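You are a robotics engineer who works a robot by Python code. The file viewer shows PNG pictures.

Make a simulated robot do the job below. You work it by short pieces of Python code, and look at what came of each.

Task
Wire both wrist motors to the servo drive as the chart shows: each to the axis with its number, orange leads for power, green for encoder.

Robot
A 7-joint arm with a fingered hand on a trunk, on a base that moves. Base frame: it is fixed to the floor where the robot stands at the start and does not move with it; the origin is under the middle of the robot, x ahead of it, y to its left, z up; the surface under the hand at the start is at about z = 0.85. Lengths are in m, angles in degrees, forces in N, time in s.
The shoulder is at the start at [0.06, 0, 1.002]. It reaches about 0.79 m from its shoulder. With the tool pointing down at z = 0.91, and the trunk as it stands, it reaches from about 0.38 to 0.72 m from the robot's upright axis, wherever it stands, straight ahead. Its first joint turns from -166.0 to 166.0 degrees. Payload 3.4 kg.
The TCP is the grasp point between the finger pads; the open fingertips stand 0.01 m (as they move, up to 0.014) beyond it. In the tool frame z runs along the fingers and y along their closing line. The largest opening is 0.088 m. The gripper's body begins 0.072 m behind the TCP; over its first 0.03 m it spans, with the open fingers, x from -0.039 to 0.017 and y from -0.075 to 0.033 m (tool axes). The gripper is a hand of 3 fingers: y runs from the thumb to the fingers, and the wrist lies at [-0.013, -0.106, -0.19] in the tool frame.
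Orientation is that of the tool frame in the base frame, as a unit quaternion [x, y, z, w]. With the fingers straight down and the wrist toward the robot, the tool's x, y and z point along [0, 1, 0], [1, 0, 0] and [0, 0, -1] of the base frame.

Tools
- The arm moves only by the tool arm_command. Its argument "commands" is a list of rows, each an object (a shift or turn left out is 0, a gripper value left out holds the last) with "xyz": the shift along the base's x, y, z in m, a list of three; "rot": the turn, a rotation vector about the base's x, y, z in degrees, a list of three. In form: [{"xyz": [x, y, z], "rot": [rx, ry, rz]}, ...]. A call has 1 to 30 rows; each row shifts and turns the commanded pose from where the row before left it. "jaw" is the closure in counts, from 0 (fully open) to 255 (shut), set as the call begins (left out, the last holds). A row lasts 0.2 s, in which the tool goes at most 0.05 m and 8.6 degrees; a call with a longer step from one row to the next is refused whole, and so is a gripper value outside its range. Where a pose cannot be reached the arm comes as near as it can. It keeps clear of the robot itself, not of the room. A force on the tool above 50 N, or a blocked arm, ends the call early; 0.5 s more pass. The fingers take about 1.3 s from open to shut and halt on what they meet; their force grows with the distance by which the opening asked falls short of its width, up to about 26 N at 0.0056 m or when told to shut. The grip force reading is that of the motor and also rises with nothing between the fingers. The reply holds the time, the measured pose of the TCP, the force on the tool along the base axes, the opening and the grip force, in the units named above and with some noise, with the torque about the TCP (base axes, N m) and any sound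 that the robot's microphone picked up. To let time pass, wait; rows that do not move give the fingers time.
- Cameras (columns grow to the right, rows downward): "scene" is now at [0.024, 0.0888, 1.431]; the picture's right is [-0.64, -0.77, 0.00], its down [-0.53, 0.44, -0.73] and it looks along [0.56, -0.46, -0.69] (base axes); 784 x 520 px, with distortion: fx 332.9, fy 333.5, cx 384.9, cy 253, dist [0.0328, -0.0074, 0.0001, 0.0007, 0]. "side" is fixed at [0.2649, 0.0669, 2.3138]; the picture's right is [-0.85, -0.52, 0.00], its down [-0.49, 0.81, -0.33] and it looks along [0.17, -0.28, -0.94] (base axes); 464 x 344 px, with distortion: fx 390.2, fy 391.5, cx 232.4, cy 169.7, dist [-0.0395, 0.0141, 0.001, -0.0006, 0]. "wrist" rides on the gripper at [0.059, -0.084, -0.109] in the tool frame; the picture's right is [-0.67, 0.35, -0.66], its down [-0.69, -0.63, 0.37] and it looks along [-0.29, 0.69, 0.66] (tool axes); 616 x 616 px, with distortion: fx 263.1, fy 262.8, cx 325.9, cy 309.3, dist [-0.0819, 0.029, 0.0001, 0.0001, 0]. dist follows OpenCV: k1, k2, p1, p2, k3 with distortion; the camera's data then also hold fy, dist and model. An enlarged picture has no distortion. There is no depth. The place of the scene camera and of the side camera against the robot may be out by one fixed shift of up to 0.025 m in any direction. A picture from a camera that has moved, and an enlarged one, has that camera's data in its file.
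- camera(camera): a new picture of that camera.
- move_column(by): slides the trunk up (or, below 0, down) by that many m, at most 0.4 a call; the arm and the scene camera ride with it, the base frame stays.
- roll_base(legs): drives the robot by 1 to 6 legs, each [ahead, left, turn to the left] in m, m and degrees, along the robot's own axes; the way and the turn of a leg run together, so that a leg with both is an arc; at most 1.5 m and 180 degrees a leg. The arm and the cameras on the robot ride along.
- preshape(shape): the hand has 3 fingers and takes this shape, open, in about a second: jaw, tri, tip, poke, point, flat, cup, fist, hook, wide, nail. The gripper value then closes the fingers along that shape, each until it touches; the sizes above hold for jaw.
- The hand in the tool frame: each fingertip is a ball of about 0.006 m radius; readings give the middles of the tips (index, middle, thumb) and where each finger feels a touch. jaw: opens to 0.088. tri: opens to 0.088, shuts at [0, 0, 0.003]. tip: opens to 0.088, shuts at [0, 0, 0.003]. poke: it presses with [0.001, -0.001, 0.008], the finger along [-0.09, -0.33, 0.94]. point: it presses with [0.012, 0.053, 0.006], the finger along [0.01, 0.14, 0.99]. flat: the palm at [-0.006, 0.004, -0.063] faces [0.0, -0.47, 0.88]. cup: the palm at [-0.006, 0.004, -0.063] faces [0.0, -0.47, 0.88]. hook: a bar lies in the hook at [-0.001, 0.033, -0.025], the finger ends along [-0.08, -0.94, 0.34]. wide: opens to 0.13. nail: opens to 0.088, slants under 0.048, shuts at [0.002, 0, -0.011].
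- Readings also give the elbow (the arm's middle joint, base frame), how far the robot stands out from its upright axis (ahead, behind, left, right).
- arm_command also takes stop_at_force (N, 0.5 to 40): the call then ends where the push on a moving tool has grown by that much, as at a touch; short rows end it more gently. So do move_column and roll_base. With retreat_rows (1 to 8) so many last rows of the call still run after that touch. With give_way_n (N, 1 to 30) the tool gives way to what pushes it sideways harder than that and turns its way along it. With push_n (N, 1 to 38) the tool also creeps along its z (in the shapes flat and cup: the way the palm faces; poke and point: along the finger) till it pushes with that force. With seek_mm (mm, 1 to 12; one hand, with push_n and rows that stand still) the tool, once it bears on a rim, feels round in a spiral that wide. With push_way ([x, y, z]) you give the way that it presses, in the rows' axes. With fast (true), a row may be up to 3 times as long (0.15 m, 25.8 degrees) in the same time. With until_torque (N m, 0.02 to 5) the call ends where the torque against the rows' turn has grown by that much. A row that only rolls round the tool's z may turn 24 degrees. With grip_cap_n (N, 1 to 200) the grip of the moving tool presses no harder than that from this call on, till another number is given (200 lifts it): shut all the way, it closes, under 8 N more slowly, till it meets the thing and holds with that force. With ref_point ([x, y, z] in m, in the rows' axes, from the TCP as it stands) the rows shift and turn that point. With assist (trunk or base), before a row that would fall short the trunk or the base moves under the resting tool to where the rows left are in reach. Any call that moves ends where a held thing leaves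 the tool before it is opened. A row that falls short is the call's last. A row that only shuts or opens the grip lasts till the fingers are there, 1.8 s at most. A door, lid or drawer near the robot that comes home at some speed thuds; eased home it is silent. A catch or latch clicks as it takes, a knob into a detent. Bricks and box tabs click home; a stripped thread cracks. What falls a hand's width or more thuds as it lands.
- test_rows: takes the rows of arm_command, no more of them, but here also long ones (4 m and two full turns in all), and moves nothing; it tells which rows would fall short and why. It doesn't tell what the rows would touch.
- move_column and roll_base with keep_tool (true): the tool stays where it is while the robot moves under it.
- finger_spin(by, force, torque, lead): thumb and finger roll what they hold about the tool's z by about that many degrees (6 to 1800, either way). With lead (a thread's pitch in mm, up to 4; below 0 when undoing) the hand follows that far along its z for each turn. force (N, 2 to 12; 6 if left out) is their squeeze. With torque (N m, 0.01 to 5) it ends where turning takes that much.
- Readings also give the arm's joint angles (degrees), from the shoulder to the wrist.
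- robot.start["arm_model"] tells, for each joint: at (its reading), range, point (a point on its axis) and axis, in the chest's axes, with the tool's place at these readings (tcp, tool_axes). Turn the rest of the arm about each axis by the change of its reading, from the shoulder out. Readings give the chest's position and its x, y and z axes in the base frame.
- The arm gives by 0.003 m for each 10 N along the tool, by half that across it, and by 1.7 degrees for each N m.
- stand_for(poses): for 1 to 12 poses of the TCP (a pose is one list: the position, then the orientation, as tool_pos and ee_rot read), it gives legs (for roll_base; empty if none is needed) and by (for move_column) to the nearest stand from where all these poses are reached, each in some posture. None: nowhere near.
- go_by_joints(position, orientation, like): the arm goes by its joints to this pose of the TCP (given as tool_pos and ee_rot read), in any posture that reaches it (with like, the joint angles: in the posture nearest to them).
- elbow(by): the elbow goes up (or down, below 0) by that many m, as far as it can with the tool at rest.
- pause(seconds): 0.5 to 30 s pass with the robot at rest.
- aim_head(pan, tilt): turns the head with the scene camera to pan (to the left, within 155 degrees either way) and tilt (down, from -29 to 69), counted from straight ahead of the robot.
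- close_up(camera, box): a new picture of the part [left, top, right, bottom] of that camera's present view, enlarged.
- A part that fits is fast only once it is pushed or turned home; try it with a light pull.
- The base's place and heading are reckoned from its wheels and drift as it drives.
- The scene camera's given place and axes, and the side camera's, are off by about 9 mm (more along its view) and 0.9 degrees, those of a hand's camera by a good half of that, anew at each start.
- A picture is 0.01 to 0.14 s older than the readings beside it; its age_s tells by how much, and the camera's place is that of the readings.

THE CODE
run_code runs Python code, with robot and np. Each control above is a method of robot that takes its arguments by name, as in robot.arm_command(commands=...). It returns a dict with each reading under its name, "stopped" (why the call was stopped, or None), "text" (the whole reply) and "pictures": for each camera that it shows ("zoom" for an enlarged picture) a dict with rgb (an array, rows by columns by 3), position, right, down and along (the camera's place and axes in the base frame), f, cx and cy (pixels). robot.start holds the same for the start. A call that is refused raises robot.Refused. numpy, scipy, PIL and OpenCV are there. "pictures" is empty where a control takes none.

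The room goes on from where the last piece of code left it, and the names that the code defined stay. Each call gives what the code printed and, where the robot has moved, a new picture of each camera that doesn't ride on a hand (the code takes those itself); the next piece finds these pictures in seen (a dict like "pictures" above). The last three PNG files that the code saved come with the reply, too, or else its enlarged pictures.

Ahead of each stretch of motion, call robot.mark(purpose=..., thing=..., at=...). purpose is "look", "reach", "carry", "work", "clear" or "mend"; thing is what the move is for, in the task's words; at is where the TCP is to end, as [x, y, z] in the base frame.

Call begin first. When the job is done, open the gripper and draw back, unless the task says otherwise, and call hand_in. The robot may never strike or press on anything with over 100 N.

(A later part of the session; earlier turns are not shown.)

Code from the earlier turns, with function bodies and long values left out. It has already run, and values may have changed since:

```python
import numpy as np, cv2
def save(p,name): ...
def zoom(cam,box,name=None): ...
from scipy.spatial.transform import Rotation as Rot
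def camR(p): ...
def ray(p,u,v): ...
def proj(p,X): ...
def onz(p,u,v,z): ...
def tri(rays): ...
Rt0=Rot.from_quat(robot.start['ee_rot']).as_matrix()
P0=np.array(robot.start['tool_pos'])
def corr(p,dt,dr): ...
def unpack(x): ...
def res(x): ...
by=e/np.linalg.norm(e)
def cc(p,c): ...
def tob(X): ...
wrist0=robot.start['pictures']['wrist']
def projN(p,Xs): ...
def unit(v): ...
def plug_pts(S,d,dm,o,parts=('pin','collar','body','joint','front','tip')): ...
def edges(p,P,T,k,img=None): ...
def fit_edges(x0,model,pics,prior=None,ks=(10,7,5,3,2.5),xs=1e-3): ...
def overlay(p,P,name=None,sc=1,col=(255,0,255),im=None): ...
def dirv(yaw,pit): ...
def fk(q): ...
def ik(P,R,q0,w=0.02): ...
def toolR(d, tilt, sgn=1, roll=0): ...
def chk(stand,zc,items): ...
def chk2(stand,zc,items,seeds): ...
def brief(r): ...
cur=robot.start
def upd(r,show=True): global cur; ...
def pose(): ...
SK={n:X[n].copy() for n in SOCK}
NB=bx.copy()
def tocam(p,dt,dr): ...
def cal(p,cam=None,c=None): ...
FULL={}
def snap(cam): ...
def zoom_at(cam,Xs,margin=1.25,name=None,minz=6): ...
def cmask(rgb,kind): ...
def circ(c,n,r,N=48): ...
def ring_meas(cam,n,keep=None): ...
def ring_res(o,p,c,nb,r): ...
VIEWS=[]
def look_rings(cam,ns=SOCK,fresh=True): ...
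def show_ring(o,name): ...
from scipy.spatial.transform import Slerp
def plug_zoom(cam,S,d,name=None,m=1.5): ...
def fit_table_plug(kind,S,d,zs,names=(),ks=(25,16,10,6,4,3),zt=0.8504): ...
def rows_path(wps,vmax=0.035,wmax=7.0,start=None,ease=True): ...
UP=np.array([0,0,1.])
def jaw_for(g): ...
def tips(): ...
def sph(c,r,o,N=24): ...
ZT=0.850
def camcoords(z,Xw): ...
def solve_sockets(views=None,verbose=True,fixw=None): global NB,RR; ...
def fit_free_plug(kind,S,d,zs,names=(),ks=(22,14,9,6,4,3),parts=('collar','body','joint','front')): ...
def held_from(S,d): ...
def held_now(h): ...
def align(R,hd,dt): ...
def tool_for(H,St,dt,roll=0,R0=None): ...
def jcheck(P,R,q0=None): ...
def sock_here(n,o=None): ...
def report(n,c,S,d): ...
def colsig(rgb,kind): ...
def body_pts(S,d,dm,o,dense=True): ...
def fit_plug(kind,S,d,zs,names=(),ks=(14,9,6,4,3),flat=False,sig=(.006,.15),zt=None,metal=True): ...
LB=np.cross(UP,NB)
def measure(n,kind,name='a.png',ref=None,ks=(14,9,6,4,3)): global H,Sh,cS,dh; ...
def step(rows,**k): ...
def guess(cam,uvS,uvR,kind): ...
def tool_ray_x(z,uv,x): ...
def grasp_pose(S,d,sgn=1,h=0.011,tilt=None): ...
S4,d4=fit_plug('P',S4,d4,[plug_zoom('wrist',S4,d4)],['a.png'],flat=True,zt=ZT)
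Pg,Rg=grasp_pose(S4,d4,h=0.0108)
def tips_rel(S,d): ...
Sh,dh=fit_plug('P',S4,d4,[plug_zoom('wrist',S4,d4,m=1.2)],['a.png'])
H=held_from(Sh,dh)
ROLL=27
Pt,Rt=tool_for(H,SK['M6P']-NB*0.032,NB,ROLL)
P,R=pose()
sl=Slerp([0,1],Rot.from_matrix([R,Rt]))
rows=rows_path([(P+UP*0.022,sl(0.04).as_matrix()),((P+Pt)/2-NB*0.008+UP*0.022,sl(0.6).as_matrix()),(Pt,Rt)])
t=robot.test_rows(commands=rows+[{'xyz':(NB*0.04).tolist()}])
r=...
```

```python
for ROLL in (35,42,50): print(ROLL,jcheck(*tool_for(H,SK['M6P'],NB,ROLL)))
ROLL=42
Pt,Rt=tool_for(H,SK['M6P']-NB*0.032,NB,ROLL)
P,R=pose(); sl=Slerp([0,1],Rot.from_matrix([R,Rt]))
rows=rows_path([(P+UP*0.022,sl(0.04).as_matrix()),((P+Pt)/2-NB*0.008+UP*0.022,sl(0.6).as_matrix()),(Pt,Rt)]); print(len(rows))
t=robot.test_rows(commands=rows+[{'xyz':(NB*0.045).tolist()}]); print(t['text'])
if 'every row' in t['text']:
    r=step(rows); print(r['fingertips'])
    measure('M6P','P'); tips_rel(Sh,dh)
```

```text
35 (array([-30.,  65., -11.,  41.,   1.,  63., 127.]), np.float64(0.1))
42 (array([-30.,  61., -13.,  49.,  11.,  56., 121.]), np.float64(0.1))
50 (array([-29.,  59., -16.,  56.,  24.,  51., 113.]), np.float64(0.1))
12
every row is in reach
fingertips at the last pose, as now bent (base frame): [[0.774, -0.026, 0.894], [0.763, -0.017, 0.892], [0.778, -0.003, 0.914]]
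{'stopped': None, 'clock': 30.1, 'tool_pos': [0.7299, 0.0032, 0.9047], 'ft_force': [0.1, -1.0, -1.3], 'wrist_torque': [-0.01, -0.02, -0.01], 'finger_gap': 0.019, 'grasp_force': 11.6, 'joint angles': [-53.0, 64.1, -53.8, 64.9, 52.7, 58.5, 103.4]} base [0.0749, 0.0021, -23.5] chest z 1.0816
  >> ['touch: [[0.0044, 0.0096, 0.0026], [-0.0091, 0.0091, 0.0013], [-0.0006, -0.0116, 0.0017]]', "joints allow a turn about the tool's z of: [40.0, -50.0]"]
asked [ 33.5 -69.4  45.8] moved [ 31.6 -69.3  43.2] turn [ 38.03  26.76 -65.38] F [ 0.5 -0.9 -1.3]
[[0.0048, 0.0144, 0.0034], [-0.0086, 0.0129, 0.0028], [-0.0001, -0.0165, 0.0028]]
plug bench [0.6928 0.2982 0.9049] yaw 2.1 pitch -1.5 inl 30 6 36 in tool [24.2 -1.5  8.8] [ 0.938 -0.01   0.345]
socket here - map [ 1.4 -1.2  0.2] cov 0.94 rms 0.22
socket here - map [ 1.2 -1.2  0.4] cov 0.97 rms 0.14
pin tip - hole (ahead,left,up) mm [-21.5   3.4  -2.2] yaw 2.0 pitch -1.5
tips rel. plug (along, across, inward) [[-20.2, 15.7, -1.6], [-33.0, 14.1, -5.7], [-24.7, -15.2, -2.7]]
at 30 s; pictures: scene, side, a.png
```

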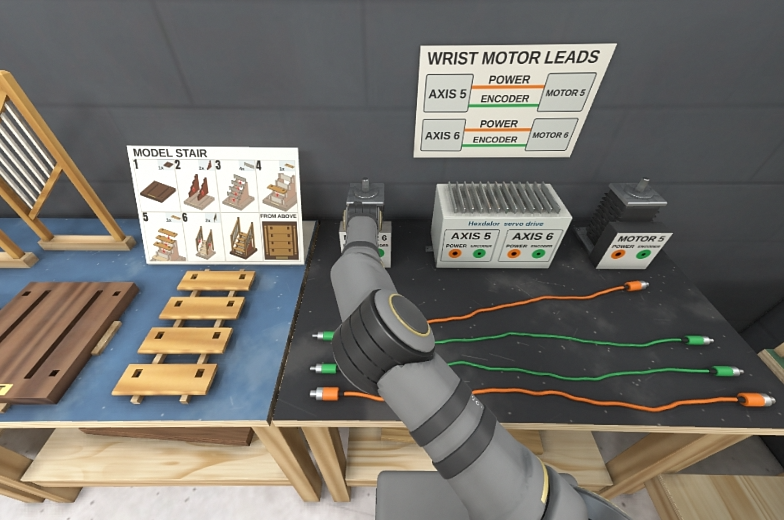

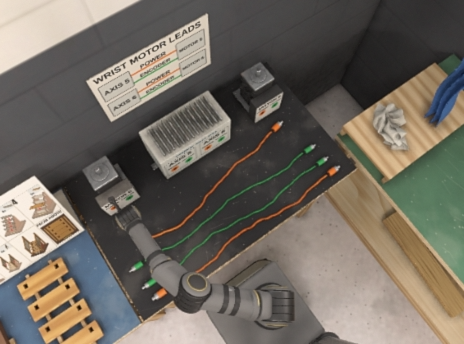

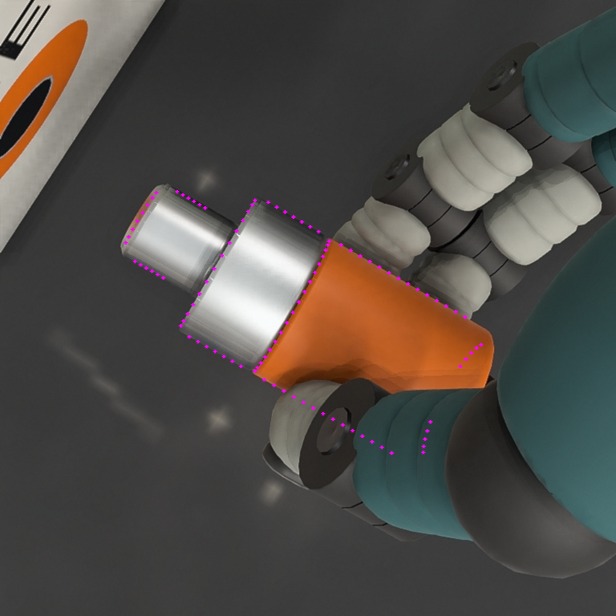

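```python
def approach(gap,vmax=0.009):
    Pt,Rt=tool_for(H,cS-NB*(0.0125+gap),NB,R0=pose()[1]); P,R=pose()
    dv=Pt-P; f=dv@NB
    if f>0.012: wps=[(Pt-NB*0.006,Rt),(Pt,Rt)]
    else: wps=[(Pt,Rt)]
    return step(rows_path(wps,vmax=vmax,wmax=3))
r=approach(0.003); measure('M6P','P'); tips_rel(Sh,dh)
```

```text
{'stopped': None, 'clock': 31.1, 'tool_pos': [0.7474, -0.0061, 0.9046], 'ft_force': [0.5, -0.1, -0.8], 'wrist_torque': [0.01, 0.02, 0.0], 'finger_gap': 0.019, 'grasp_force': 11.9, 'joint angles': [-50.5, 66.4, -53.9, 60.3, 52.9, 58.4, 106.6]} base [0.0749, 0.0021, -23.5] chest z 1.0816
  >> ['touch: [[0.0045, 0.0095, 0.003], [-0.0099, 0.0092, 0.0016], [-0.0007, -0.0113, 0.0017]]', "joints allow a turn about the tool's z of: [30.0, -50.0]"]
asked [18.5 -2.   1.2] moved [19.8 -1.5 -0.1] turn [ 0.46 -1.56 -2.55] F [ 0.5  0.1 -0.8]
plug bench [0.7106 0.2948 0.9039] yaw -0.1 pitch 0.1 inl 30 6 36 in tool [22.1  0.1  8.8] [ 0.937 -0.015  0.349]
socket here - map [ 1.3 -0.4 -1.8] cov 0.84 rms 0.19
socket here - map [ 1.2 -0.4 -1.4] cov 0.96 rms 0.18
pin tip - hole (ahead,left,up) mm [-3.6 -1.3 -1. ] yaw -0.2 pitch 0.1
tips rel. plug (along, across, inward) [[-18.3, 14.0, -1.0], [-31.1, 12.3, -5.1], [-22.7, -17.0, -2.2]]
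at 31 s; pictures: scene, side, a.png
```

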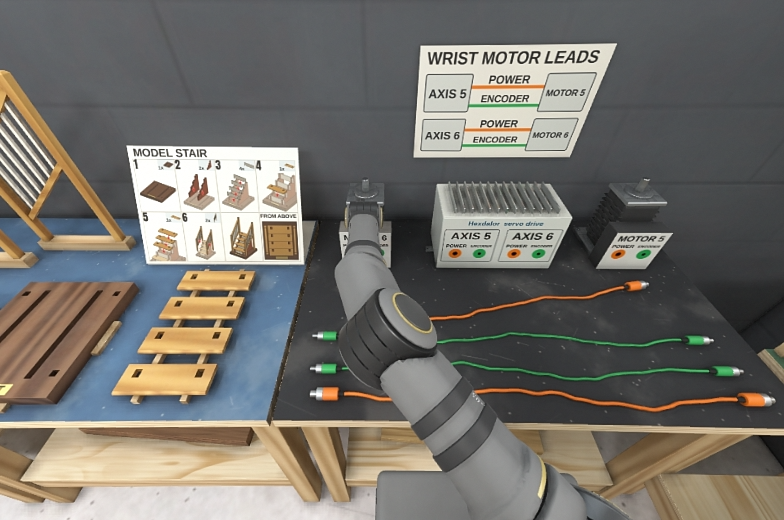

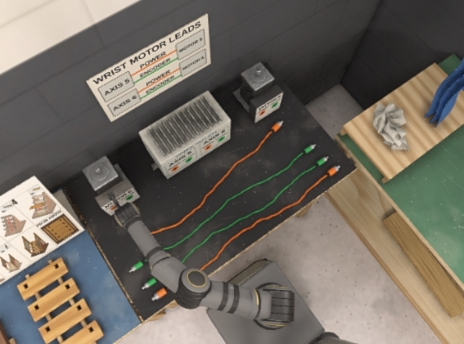

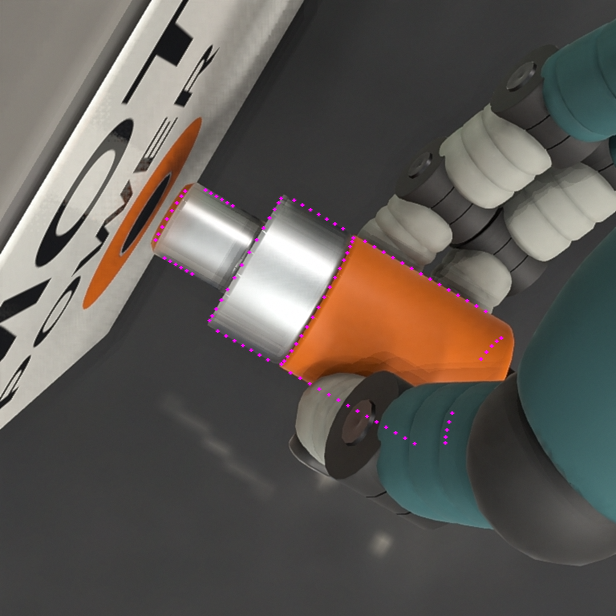

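```python
def mount(z): P,R=z['tool']; return R.T@(z['position']-P),R.T@camR(z)
Ms=[mount(v['obs'][0]['p']) for v in VIEWS if v['cam']=='wrist']
for m in Ms: print((m[0]*1000).round(1),np.degrees(Rot.from_matrix(m[1]@Ms[0][1].T).as_rotvec()).round(2))
for i in range(3):
    w=snap('wrist'); w['tool']=pose(); m=mount(w); print('now',w['position'],(m[0]*1000).round(1),np.degrees(Rot.from_matrix(m[1]@Ms[0][1].T).as_rotvec()).round(2))
    zz=plug_zoom('wrist',Sh,dh); print('  zoom',zz['position'])
print((Rt0.T@(wrist0['position']-P0)*1000).round(1))
measure('M6P','P')
```

```text
[  57.8  -84.  -109.3] [ 0. -0. -0.]
[  58.3  -83.5 -108.7] [-0.07 -0.04  0.04]
[  60.5  -83.6 -109.6] [-0.05 -0.22 -0.06]
[  59.2  -82.5 -109.2] [ 0.02 -0.14 -0.13]
[  57.6  -84.3 -111.1] [-0.01 -0.08 -0.07]
now [ 0.7547 -0.0333  1.0524] [  58.9  -83.5 -110.4] [-0.07 -0.19 -0.02]
  zoom [ 0.7547 -0.0333  1.0524]
now [ 0.7547 -0.0333  1.0524] [  58.9  -83.5 -110.4] [-0.07 -0.19 -0.02]
  zoom [ 0.7547 -0.0333  1.0524]
now [ 0.7547 -0.0333  1.0524] [  58.9  -83.5 -110.4] [-0.07 -0.19 -0.02]
  zoom [ 0.7547 -0.0333  1.0524]
[  58.8  -85.  -109.2]
plug bench [0.7106 0.2948 0.9039] yaw -0.0 pitch -0.0 inl 30 6 35 in tool [22.1  0.2  8.8] [ 0.937 -0.014  0.35 ]
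socket here - map [ 1.3 -0.4 -1.9] cov 0.82 rms 0.19
socket here - map [ 1.2 -0.4 -1.3] cov 0.96 rms 0.18
pin tip - hole (ahead,left,up) mm [-3.6 -1.4 -1. ] yaw -0.2 pitch -0.0
at 31 s; pictures: a.png
```

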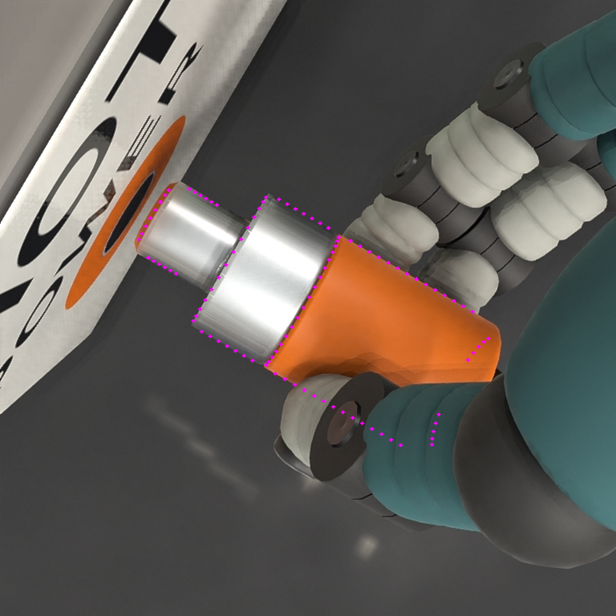

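```python
robot.mark(purpose='work',thing='push the orange plug into the POWER socket of motor 6',at=(pose()[0]+NB*0.016).tolist())
def lat_err():
    e=cS-(Sh+dh*0.0125); return e-NB*(e@NB), e@NB
e,g=lat_err()
rows=[{'xyz':(e+NB*0.0005).tolist()}]+[{'xyz':(NB*0.002).tolist()}]*8
r=step(rows,stop_at_force=6); print(r['fingertips'])
measure('M6P','P',ref=['M6E']); tips_rel(Sh,dh)
```

```text
{'stopped': "stopped in row 9: the force on the tool changed by as much as was asked; the commanded pose now lies on the row's line, as far along as the tool got", 'clock': 33.4, 'tool_pos': [0.7569, -0.0099, 0.9067], 'ft_force': [-2.5, 0.2, -1.2], 'wrist_torque': [0.0, -0.02, -0.05], 'finger_gap': 0.0171, 'grasp_force': 16.1, 'joint angles': [-47.5, 68.7, -53.7, 54.1, 52.3, 60.8, 108.8]} base [0.075, 0.002, -23.5] chest z 1.0816
  >> ['touch: [[0.0047, 0.0102, 0.003], [-0.0076, 0.0103, 0.0015], [-0.0001, -0.0108, 0.0031]]', "joints allow a turn about the tool's z of: [20.0, -50.0]", "stopped in row 9: the force on the tool changed by as much as was asked; the commanded pose now lies on the row's line, as far along as the tool got"]
asked [16.5  1.4  1. ] moved [10.2  0.3  2.1] turn [-0.27  0.24 -0.05] F [-2.4 -0.8 -1.2]
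[[0.0048, 0.0144, 0.0034], [-0.0086, 0.0129, 0.0028], [-0.0006, -0.0147, 0.0022]]
plug bench [0.7212 0.2969 0.9051] yaw 1.3 pitch -1.3 inl 30 6 36 in tool [21.8 -0.6 10.6] [ 0.925 -0.02   0.379]
socket here - map [ 1.5 -1.4 -4.8] cov 0.84 rms 0.41
pin tip - hole (ahead,left,up) mm [6.8 2.1 3.1] yaw 1.2 pitch -1.3
tips rel. plug (along, across, inward) [[-18.8, 14.6, 0.2], [-31.4, 12.9, -4.3], [-23.7, -14.6, -0.7]]
at 33 s; pictures: scene, side, a.png
```

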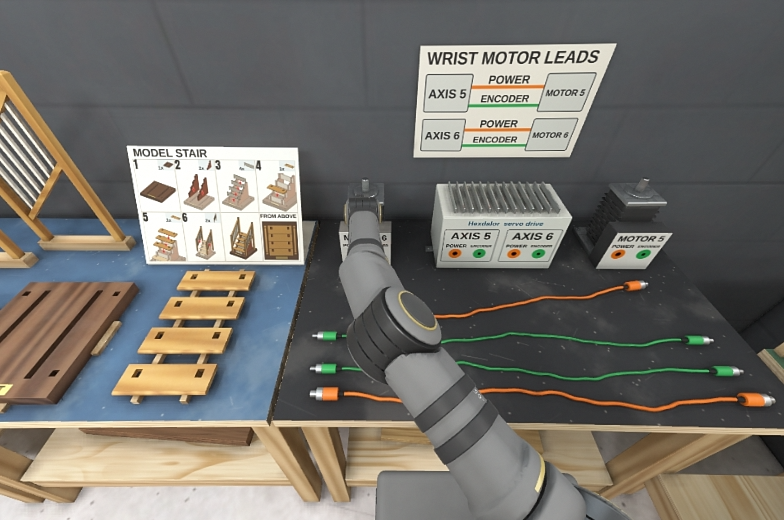

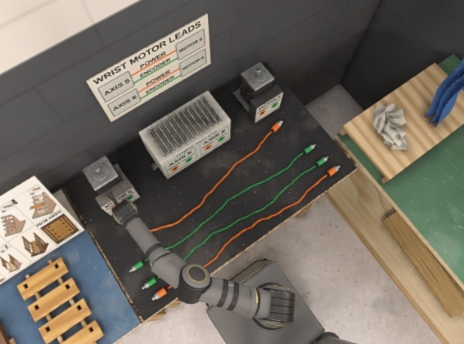

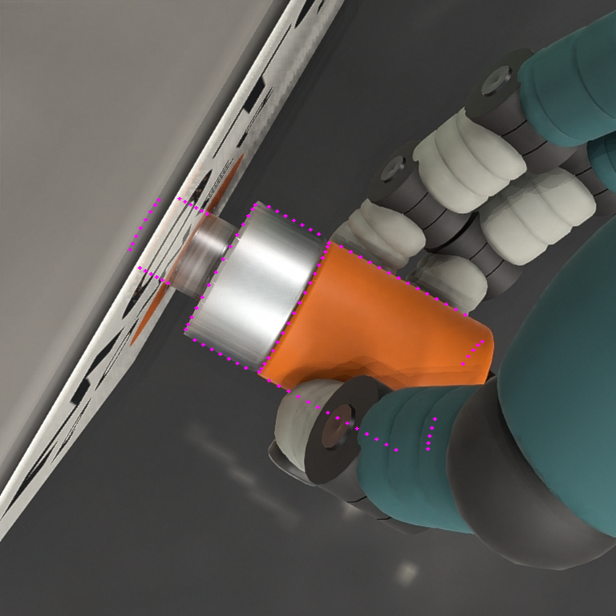

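```python
rows=[{'xyz':(NB*0.002).tolist()}]*7
r=step(rows,stop_at_force=20,grip_cap_n=24); print(r['fingertips'])
def seat(n,kind,name='a.png'):
    global H,Sh,dh
    snap('wrist'); Sh,dh=held_now(H)
    Sh,dh=fit_plug(kind,Sh,dh,[plug_zoom('wrist',Sh+dh*0.005,dh,m=1.2)],[name],ks=(20,14,9,6,4,3)); H=held_from(Sh,dh); report(n,SK[n],Sh,dh); tips_rel(Sh,dh)
seat('M6P','P')
```

```text
{'stopped': None, 'clock': 35.4, 'tool_pos': [0.7659, -0.0138, 0.9066], 'ft_force': [-14.3, 4.5, -3.9], 'wrist_torque': [0.02, 0.05, -0.03], 'finger_gap': 0.0154, 'grasp_force': 24.0, 'joint angles': [-44.1, 71.2, -53.3, 47.3, 52.0, 63.2, 110.6]} base [0.0749, 0.0021, -23.5] chest z 1.0835
  >> ['touch: [[0.0044, 0.0105, 0.0029], [-0.0076, 0.01, 0.0026], [-0.0018, -0.0109, 0.0027]]', "joints allow a turn about the tool's z of: [10.0, -200.0]", 'heard: snap']
asked [14.  0.  0.] moved [ 9.8  0.  -0.1] turn [0.06 0.33 0.13] F [-14.9  -1.6  -3.9]
[[0.0051, 0.0129, 0.003], [-0.0086, 0.0129, 0.0028], [-0.0021, -0.0143, 0.0023]]
plug bench [0.731  0.2963 0.9047] yaw 0.5 pitch -1.6 inl 24 6 0 in tool [22.   0.  10.3] [ 0.929 -0.007  0.369]
pin tip - hole (ahead,left,up) mm [18.1 -0.1 -2.2] yaw 0.4 pitch -1.6
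tips rel. plug (along, across, inward) [[-18.5, 12.7, 0.5], [-31.3, 12.6, -4.3], [-25.2, -14.5, -1.5]]
at 35 s; pictures: scene, side, a.png
```

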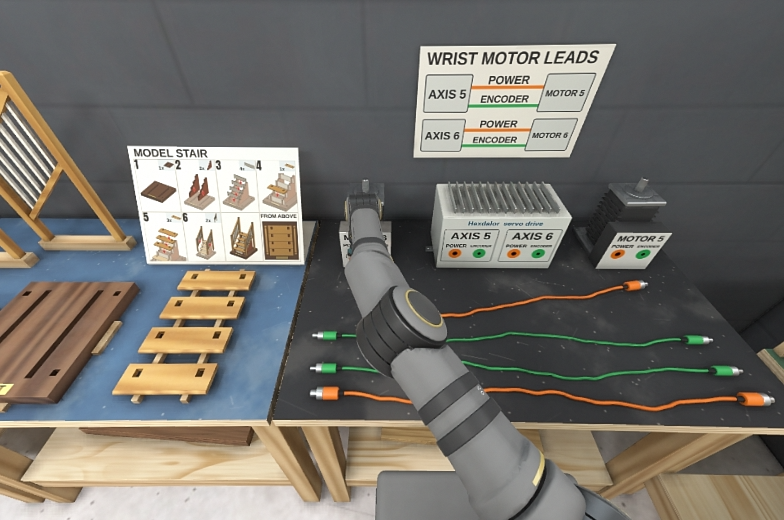

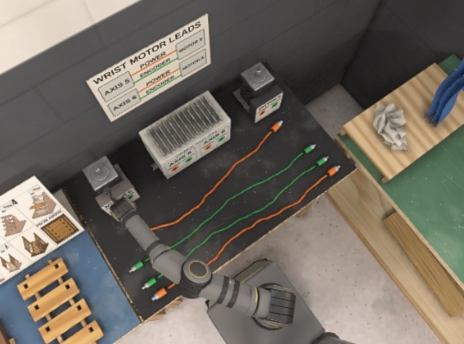

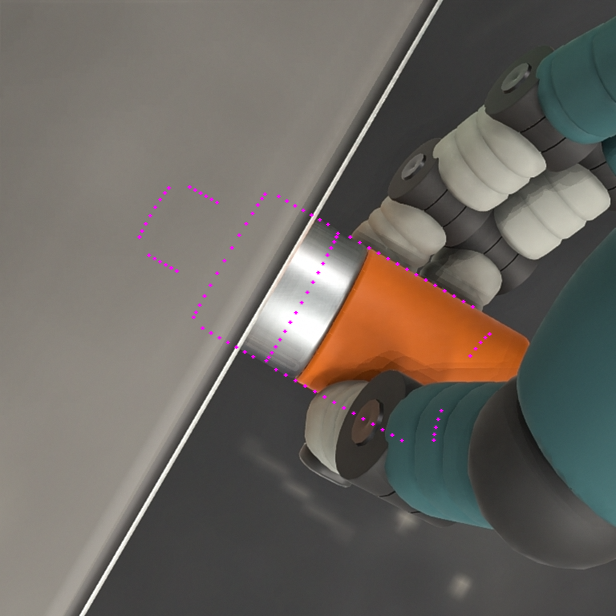

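```python
robot.mark(purpose='work',thing='light pull on the orange plug in motor 6',at=(pose()[0]-NB*0.005).tolist())
r=step([{'xyz':(-NB*0.0025).tolist()}]*2)
f=r['ft_force']@NB
if f<2.5:
    r=step([{'xyz':(-NB*0.0012).tolist()}]*6,stop_at_force=float(max(1.5,3.5-f)))
snap('wrist'); plug_zoom('wrist',Sh,dh,'a.png',m=1.2);
```

```text
{'stopped': None, 'clock': 36.3, 'tool_pos': [0.7647, -0.0123, 0.906], 'ft_force': [-5.3, 2.2, -2.7], 'wrist_torque': [-0.03, -0.05, -0.03], 'finger_gap': 0.0155, 'grasp_force': 24.5, 'joint angles': [-45.3, 70.3, -53.3, 49.7, 52.0, 62.1, 110.0]} base [0.0751, 0.002, -23.5] chest z 1.0817
  >> ['touch: [[0.0061, 0.0097, 0.0026], [-0.0072, 0.0096, 0.0019], [-0.0013, -0.0104, 0.0018]]', "joints allow a turn about the tool's z of: [10.0, -200.0]"]
asked [-5. -0.  0.] moved [-1.7  0.9 -0.6] turn [ 0.02 -0.25  0.03] F [-5.7 -0.1 -2.7]
{'stopped': None, 'clock': 38.0, 'tool_pos': [0.7605, -0.0093, 0.9058], 'ft_force': [6.3, -0.3, -1.0], 'wrist_torque': [-0.05, -0.16, 0.12], 'finger_gap': 0.016, 'grasp_force': 24.5, 'joint angles': [-47.3, 68.8, -53.3, 53.6, 52.0, 60.1, 108.6]} base [0.075, 0.0021, -23.5] chest z 1.0827
  >> ['touch: [[0.0021, 0.0094, 0.0026], [-0.009, 0.0085, 0.0008], [0.0029, -0.011, 0.0024]]', "joints allow a turn about the tool's z of: [20.0, -50.0]"]
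asked [-7.2 -0.   0. ] moved [-5.1  1.1 -0.2] turn [ 0.11 -0.62  0.39] F [ 5.9  2.3 -1. ]
at 38 s; pictures: scene, side, a.png
```

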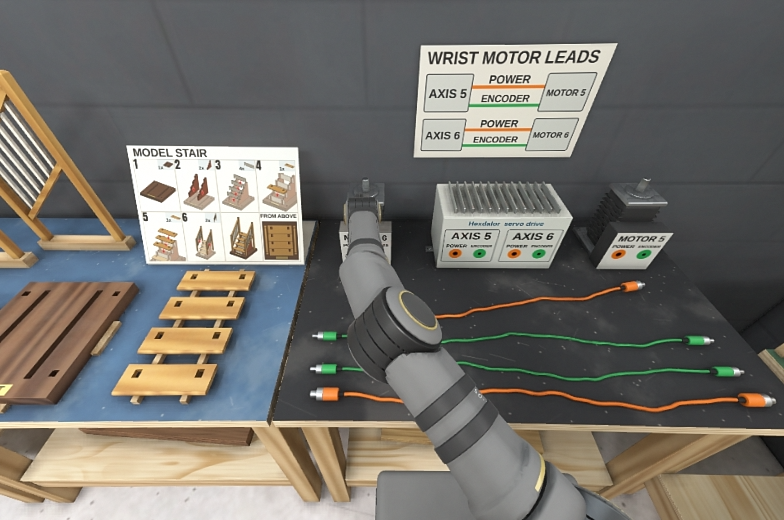

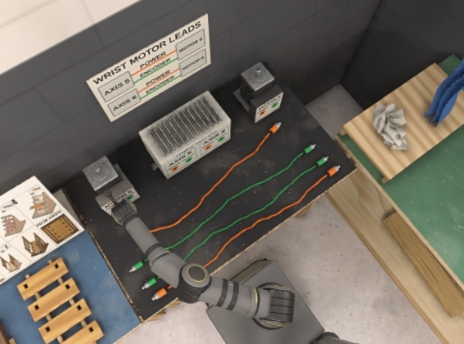

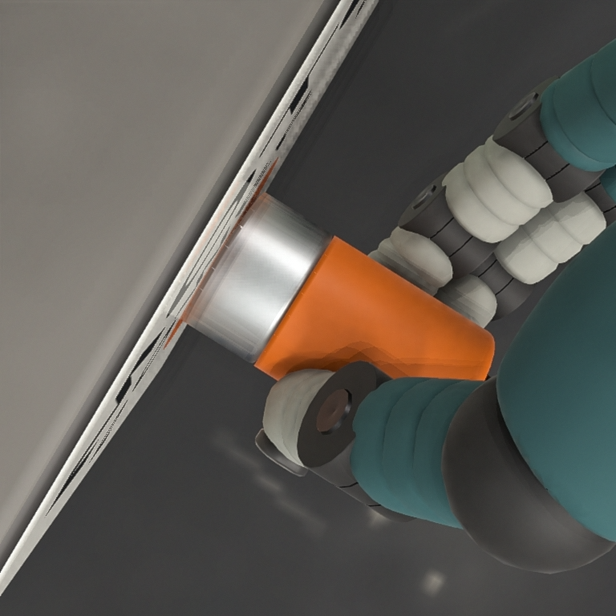

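```python
GROLL=-1.5
def release_rows(back=0.003): return [{'xyz':(NB*back).tolist()},{}]
def leave_path(Pg,Rg,hover=0.03,high=0.955):
    P,R=pose(); P=P+NB*0.003; sl=Slerp([0,1],Rot.from_matrix([R,Rg]))
    P1=P-R[:,2]*0.035; P2=P1+(Pg-P1)*0.55; P2[2]=max(high,P1[2])
    return rows_path([(P1,R),(P2,sl(0.55).as_matrix()),(Pg+UP*hover,Rg)],start=(P,R))
S3=np.array([0.6109,0.1264,0.859]); d3=by.copy()
snap('scene'); S3,d3=fit_plug('E',S3,d3,[plug_zoom('scene',S3,d3)],['b.png'],flat=True,zt=ZT)
Pg,Rg=grasp_pose(S3,d3)
rows=release_rows()+leave_path(Pg,Rg); print(len(rows))
t=robot.test_rows(commands=rows+[{'xyz':[0,0,-0.03]}]); print(t['text'])
if 'every row' in t['text']:
    robot.mark(purpose='clear',thing='let go of the orange plug in motor 6',at=(pose()[0]-pose()[1][:,2]*0.035).tolist())
    r=step(rows[:2],jaw=jaw_for(0.040))
    robot.mark(purpose='reach',thing='left plug of the far green encoder lead',at=Pg.tolist())
    r=step(rows[2:])
    w=snap('wrist'); save(w,'b.png')
    S3,d3=fit_plug('E',S3,d3,[plug_zoom('wrist',S3,d3)],['a.png'],flat=True,zt=ZT,ks=(25,16,10,6,4,3))
    snap('scene'); zoom_at('scene',[SK['M6P']-NB*0.2-UP*0.05,SK['M6P'],SK['M6E']-LB*0.1],1.2,'c.png')
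```

```text
plug bench [0.5117 0.3619 0.8556] yaw 89.9 pitch -0.0 inl 30 30 36 in tool [-204.8  -13.3    9.8] [-0.236 -0.74   0.63 ]
18
every row is in reach
fingertips at the last pose, as now bent (base frame): [[0.614, 0.097, 0.861], [0.609, 0.089, 0.856], [0.589, 0.111, 0.861]]
{'stopped': None, 'clock': 39.1, 'tool_pos': [0.761, -0.0113, 0.907], 'ft_force': [0.4, -0.8, -0.1], 'wrist_torque': [-0.01, -0.02, 0.0], 'finger_gap': 0.0339, 'grasp_force': 0.0, 'joint angles': [-46.5, 69.3, -53.3, 52.0, 51.8, 61.0, 109.3]} base [0.0749, 0.0021, -23.5] chest z 1.0812
  >> ["joints allow a turn about the tool's z of: [20.0, -210.0]"]
asked [3. 0. 0.] moved [ 1.3 -1.6  1.2] turn [-0.1   0.33 -0.26] F [ 0.7 -0.6 -0.1]
{'stopped': None, 'clock': 42.9, 'tool_pos': [0.6013, 0.102, 0.8937], 'ft_force': [0.3, -0.6, 0.0], 'wrist_torque': [-0.01, -0.01, -0.01], 'finger_gap': 0.0394, 'grasp_force': 0.0, 'joint angles': [-67.5, 30.3, -30.0, 118.1, 26.9, -4.4, 25.2]} base [0.0749, 0.0021, -23.5] chest z 1.0834
  >> ["joints allow a turn about the tool's z of: [160.0, -360.0]"]
asked [-191.5   39.1  -14.8] moved [-191.8   39.5  -13.3] turn [-36.09 -32.46  86.28] F [ 0.5 -0.4  0. ]
plug bench [0.5085 0.3616 0.8601] yaw 90.2 pitch 0.1 inl 30 14 34 in tool [14.9 -2.2 40. ] [ 0.952 -0.011  0.305]
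at 43 s; pictures: scene, side, b.png, a.png, c.png
```

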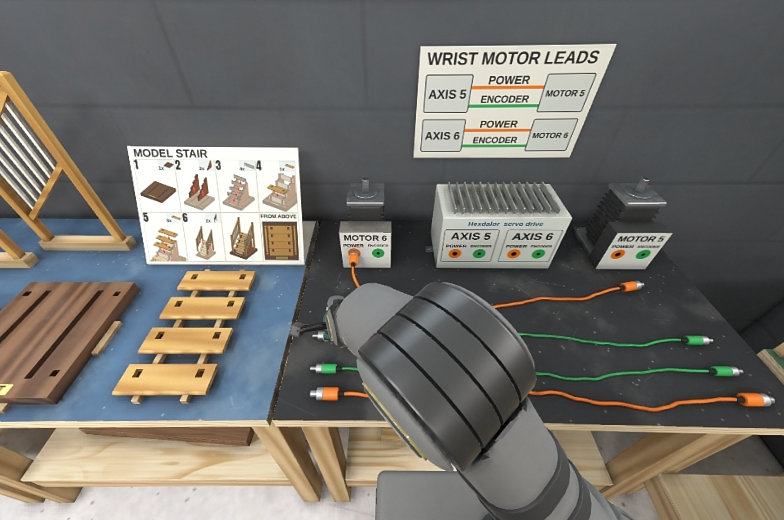

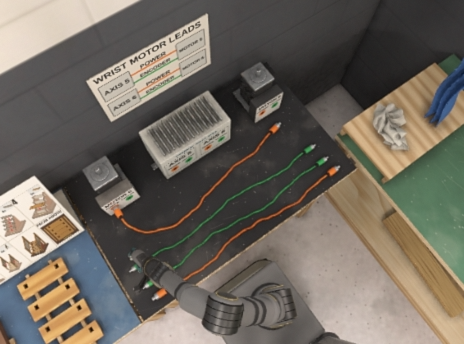

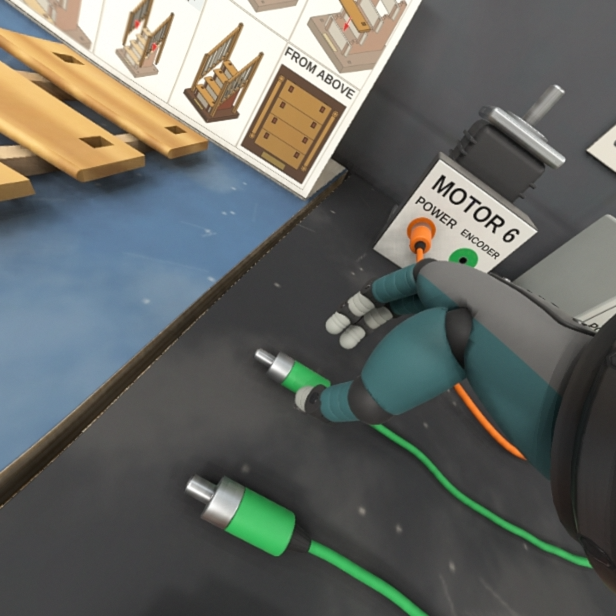

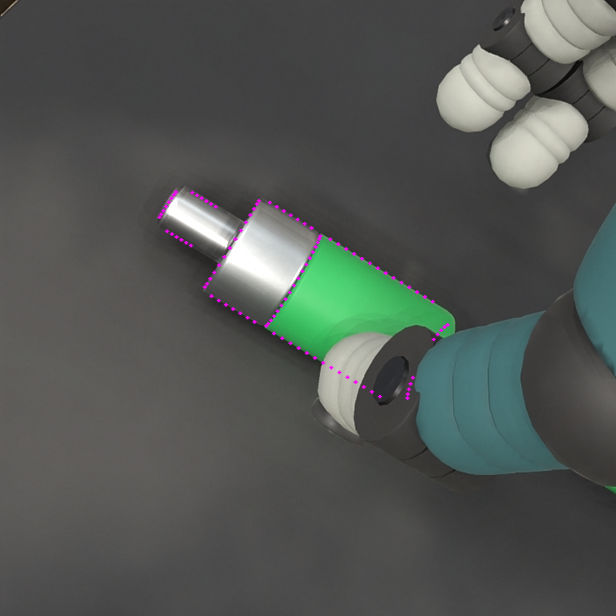

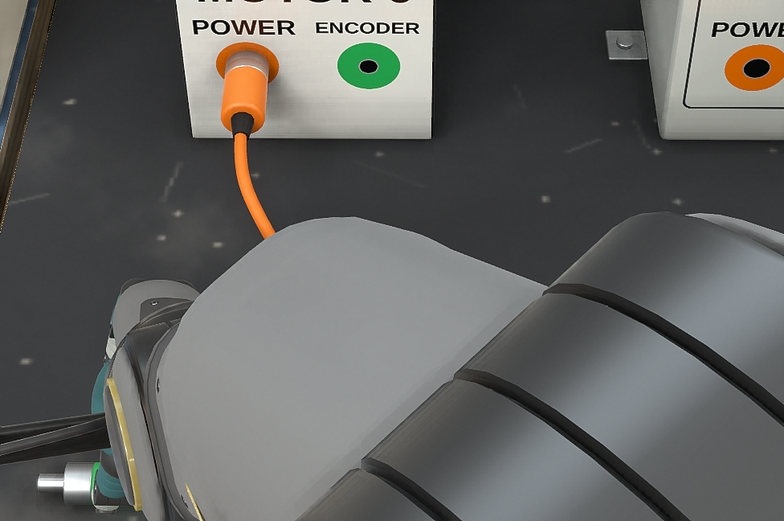

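```python
def best_pose():
    # mean of the tool reading and the one implied by the wrist picture
    P,R=pose(); w=FULL['wrist']; P2=np.array(w['position'])-R@np.array([0.0588,-0.0838,-0.1094])
    return ((P+P2)/2 if np.linalg.norm(P-P2)<0.004 else P),R
def grab(S,d,kind,sgn=1,h=0.0105,cap=16,tilt=None):
    global H,Sh,dh
    Pg,Rg=grasp_pose(S,d,sgn,h,tilt)
    r=step(rows_path([(Pg,Rg)],vmax=0.014,start=best_pose())); print('tip heights',((tips()[:,2]-ZT)*1000).round(1))
    fz=r['ft_force'][2]; touch=r.get('touch') and any(t is not None for t in r['touch'])
    dz=float(np.clip((3.5-fz)*0.0006,-0.001,0.002)) if touch else 0.0028
    r=step([{'xyz':[0,0,-dz]}]+[{}]*5,jaw=255,grip_cap_n=cap); print(r['fingertips'],'tip heights',((tips()[:,2]-ZT)*1000).round(1))
    snap('wrist'); Sh,dh=fit_plug(kind,S,d,[plug_zoom('wrist',S,d,m=1.2)],['a.png']); tips_rel(Sh,dh); H=held_from(Sh,dh)
grab(S3,d3,'E')
```

```text
{'stopped': None, 'clock': 44.0, 'tool_pos': [0.6015, 0.1022, 0.8606], 'ft_force': [0.0, -0.5, 6.4], 'wrist_torque': [-0.14, -0.13, 0.0], 'finger_gap': 0.0403, 'grasp_force': 0.0, 'joint angles': [-60.1, 34.3, -21.7, 117.6, 24.4, -10.3, 26.8]} base [0.0749, 0.0021, -23.5] chest z 1.0835
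  >> ['touch: [-, [-0.0122, 0.0253, 0.0101], -]', "joints allow a turn about the tool's z of: [160.0, -360.0]"]
asked [ -0.9   0.9 -33.2] moved [  0.1   0.3 -33.1] turn [ 0.56 -0.28  0.35] F [ 0.2 -0.5  6.4]
tip heights [10.2  5.6  6.8]
{'stopped': None, 'clock': 45.8, 'tool_pos': [0.6029, 0.1008, 0.8613], 'ft_force': [1.8, -0.1, 5.8], 'wrist_torque': [-0.08, -0.1, 0.06], 'finger_gap': 0.018, 'grasp_force': 0.2, 'joint angles': [-60.0, 34.3, -21.7, 117.6, 24.3, -10.3, 26.8]} base [0.0749, 0.0021, -23.5] chest z 1.0834
  >> ['mean force: [2.08, -1.02, 6.47]', 'touch: [[0.0054, 0.0077, 0.0037], [-0.0122, 0.0136, 0.0094], [-0.0005, -0.0108, 0.0028]]', "joints allow a turn about the tool's z of: [160.0, -360.0]"]
asked [0. 0. 1.] moved [ 1.8 -0.7  0.7] turn [-0.13 -0.2   0.06] F [1.7 0.6 5.8]
[[0.0051, 0.0122, 0.0029], [-0.0088, 0.0165, 0.003], [0.0, -0.0173, 0.0029]] tip heights [10.6  6.3  7.9]
plug bench [0.5097 0.3612 0.8591] yaw 91.7 pitch 0.9 inl 30 9 33 in tool [24.5 -1.9 10.4] [ 0.954 -0.029  0.298]
tips rel. plug (along, across, inward) [[-21.2, 13.5, 1.3], [-34.5, 17.4, -2.9], [-25.2, -16.1, -0.2]]
at 46 s; pictures: scene, side, a.png
```

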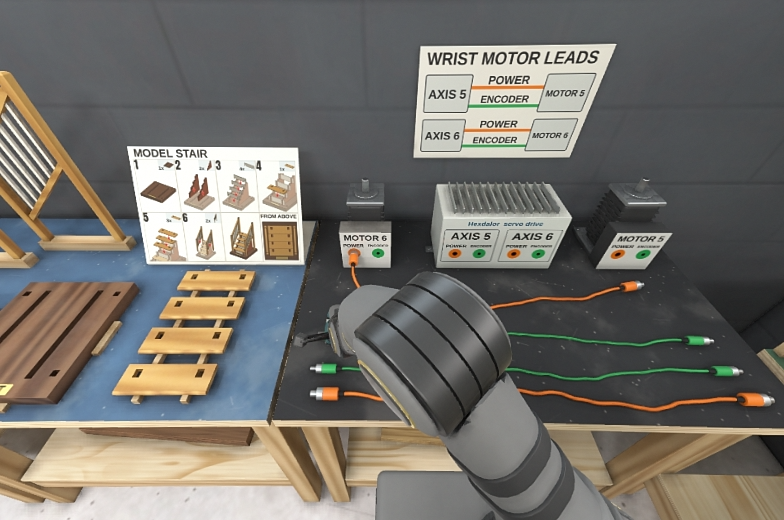

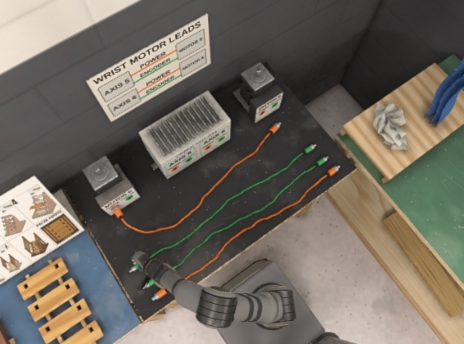

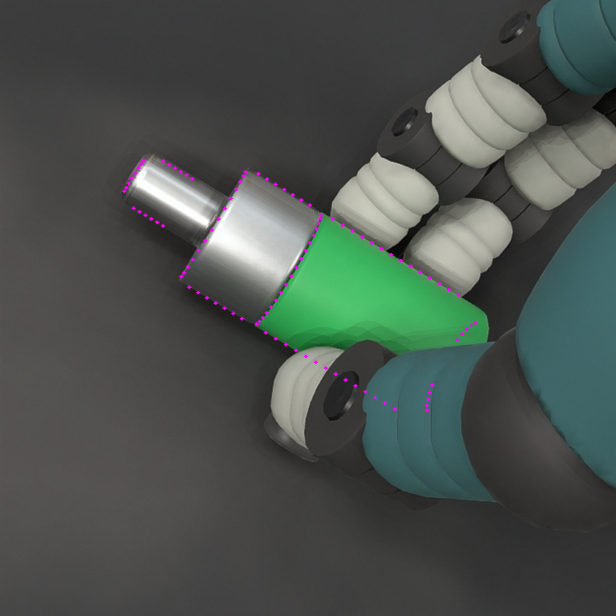

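```python
r=step([{'xyz':[0,0,0.0006]},{},{},{}],jaw=255); print(r['fingertips'],'tip heights',((tips()[:,2]-ZT)*1000).round(1))
snap('wrist'); Sh,dh=fit_plug('E',Sh,dh,[plug_zoom('wrist',Sh,dh,m=1.2)],['a.png']); tips_rel(Sh,dh); H=held_from(Sh,dh)
```

```text
{'stopped': None, 'clock': 47.0, 'tool_pos': [0.6024, 0.1024, 0.8626], 'ft_force': [2.2, 0.6, 4.8], 'wrist_torque': [-0.07, -0.02, 0.03], 'finger_gap': 0.0141, 'grasp_force': 16.2, 'joint angles': [-59.9, 34.1, -21.6, 117.5, 24.2, -10.0, 26.8]} base [0.0749, 0.0021, -23.5] chest z 1.0834
  >> ['mean force: [1.77, -1.01, 5.36]', 'touch: [[0.0046, 0.0079, 0.0026], [-0.011, 0.0077, 0.006], [0.0004, -0.0109, 0.0023]]', "joints allow a turn about the tool's z of: [160.0, -360.0]"]
asked [0.  0.  0.6] moved [-1.1  1.3  1.3] turn [ 0.2   0.3  -0.05] F [1.8 1.4 4.8]
[[0.0054, 0.0116, 0.0031], [-0.0107, 0.0114, 0.0028], [-0.0006, -0.0133, 0.0018]] tip heights [11.7  6.9 10.3]
plug bench [0.5108 0.3614 0.8585] yaw 88.8 pitch 0.6 inl 30 8 36 in tool [22.8  0.2 11.9] [0.951 0.021 0.307]
tips rel. plug (along, across, inward) [[-19.0, 11.8, 3.1], [-34.5, 11.9, -1.6], [-25.7, -13.0, 2.5]]
at 47 s; pictures: scene, side, a.png
```

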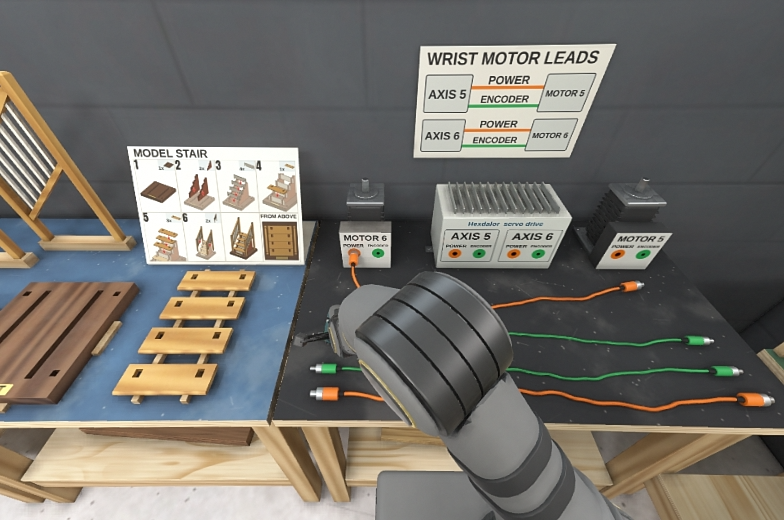

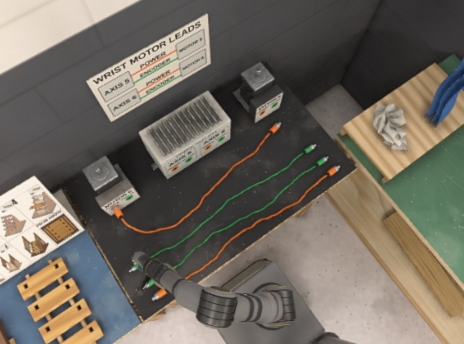

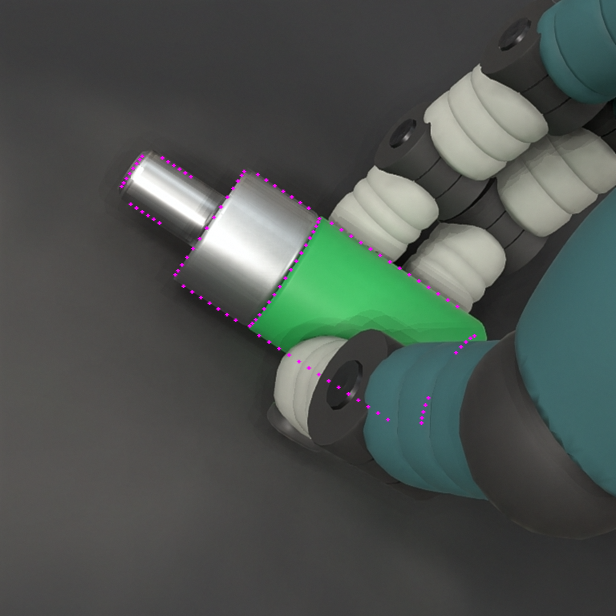

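```python
MT=np.array([0.0588,-0.0838,-0.1094]); MR=Rot.from_matrix([m[1] for m in Ms]).mean().as_matrix()
def cam_pose():
    w=FULL['wrist']; R=camR(w)@MR.T; R=Rot.from_matrix(R).as_matrix(); return np.array(w['position'])-R@MT,R
def held_from(S,d): P,R=cam_pose(); return R.T@(S-P),R.T@d
def held_now(h): P,R=cam_pose(); return P+R@h[0],R@h[1]
def tips_rel(S,d):
    s,dd=held_from(S,d); e=unit(np.array([0,1.,0])-dd*dd[1]); u=np.cross(e,dd); u=u*np.sign(-u[2])
    print('in hand',(s*1000).round(1),dd.round(3),'tips (along, across, inward)',[((np.array(t)-s)@np.array([dd,e,u]).T*1000).round(1).tolist() for t in cur['fingertips']])
tips_rel(Sh,dh); print(cam_pose()[0]-pose()[0]); H=held_from(Sh,dh)
```

```text
in hand [22.5  0.6 11.9] [0.952 0.023 0.304] tips (along, across, inward) [[-18.7, 11.5, 3.2], [-34.2, 11.6, -1.4], [-25.4, -13.3, 2.6]]
[-0.0002  0.0004  0.0001]
at 47 s; pictures: none, as the robot has not moved
```

```python
robot.mark(purpose='reach',thing='seat the fingers lower on the green plug',at=(pose()[0]-UP*0.002).tolist())
r=step([{'xyz':[0,0,0],'rot':(-dh*2.0).tolist()},{'xyz':[0,0,-0.0024],'rot':(-dh*2.5).tolist()}],jaw=jaw_for(0.022)); print(r['fingertips'],'tip heights',((tips()[:,2]-ZT)*1000).round(1))
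r=step([{}]*8,jaw=255,grip_cap_n=15); print(r['fingertips'],'tip heights',((tips()[:,2]-ZT)*1000).round(1))
snap('wrist'); Sh,dh=fit_plug('E',Sh,dh,[plug_zoom('wrist',Sh,dh,m=1.2)],['a.png']); tips_rel(Sh,dh); H=held_from(Sh,dh)
```

```text
{'stopped': None, 'clock': 48.9, 'tool_pos': [0.6, 0.1023, 0.8608], 'ft_force': [-0.5, -0.5, 8.1], 'wrist_torque': [0.02, 0.12, 0.0], 'finger_gap': 0.0212, 'grasp_force': 0.1, 'joint angles': [-62.9, 35.0, -23.2, 119.6, 26.0, -15.5, 26.4]} base [0.0749, 0.0021, -23.5] chest z 1.0838
  >> ['touch: [-, [-0.0129, 0.0128, 0.0091], [-0.0028, -0.0167, 0.0089]]', "joints allow a turn about the tool's z of: [170.0, -360.0]"]
asked [ 0.   0.  -2.4] moved [-2.2 -1.1 -1.8] turn [-0.11 -3.82  0.12] F [-0.3 -0.7  8.1]
[[0.0051, 0.015, 0.0031], [-0.0099, 0.0144, 0.001], [0.0007, -0.016, 0.0021]] tip heights [10.9  8.2  7.5]
{'stopped': None, 'clock': 50.6, 'tool_pos': [0.6003, 0.1026, 0.8611], 'ft_force': [-1.3, 0.9, 8.6], 'wrist_torque': [0.02, 0.0, 0.04], 'finger_gap': 0.0118, 'grasp_force': 15.1, 'joint angles': [-63.0, 35.0, -23.2, 119.6, 26.0, -15.7, 26.4]} base [0.0749, 0.0021, -23.5] chest z 1.0838
  >> ['mean force: [-1.28, 0.08, 9.46]', 'touch: [[0.0038, 0.0089, 0.0043], [-0.0112, 0.008, 0.0046], [0.0, -0.0098, 0.0044]]', "joints allow a turn about the tool's z of: [170.0, -360.0]"]
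asked [0. 0. 0.] moved [0.2 0.4 0.3] turn [ 0.03 -0.18  0.13] F [-1.6  0.3  8.6]
[[0.0044, 0.0127, 0.0022], [-0.0103, 0.0118, 0.0036], [0.001, -0.0129, 0.0037]] tip heights [11.7  5.7  6.6]
plug bench [0.5102 0.3623 0.8593] yaw 88.5 pitch 0.9 inl 30 7 36 in tool [25.   1.7 10.4] [0.952 0.031 0.304]
in hand [23.5  1.  11.2] [0.953 0.03  0.303] tips (along, across, inward) [[-20.5, 12.3, 2.7], [-34.1, 11.8, -3.0], [-24.1, -13.2, 0.3]]
at 51 s; pictures: scene, side, a.png
```

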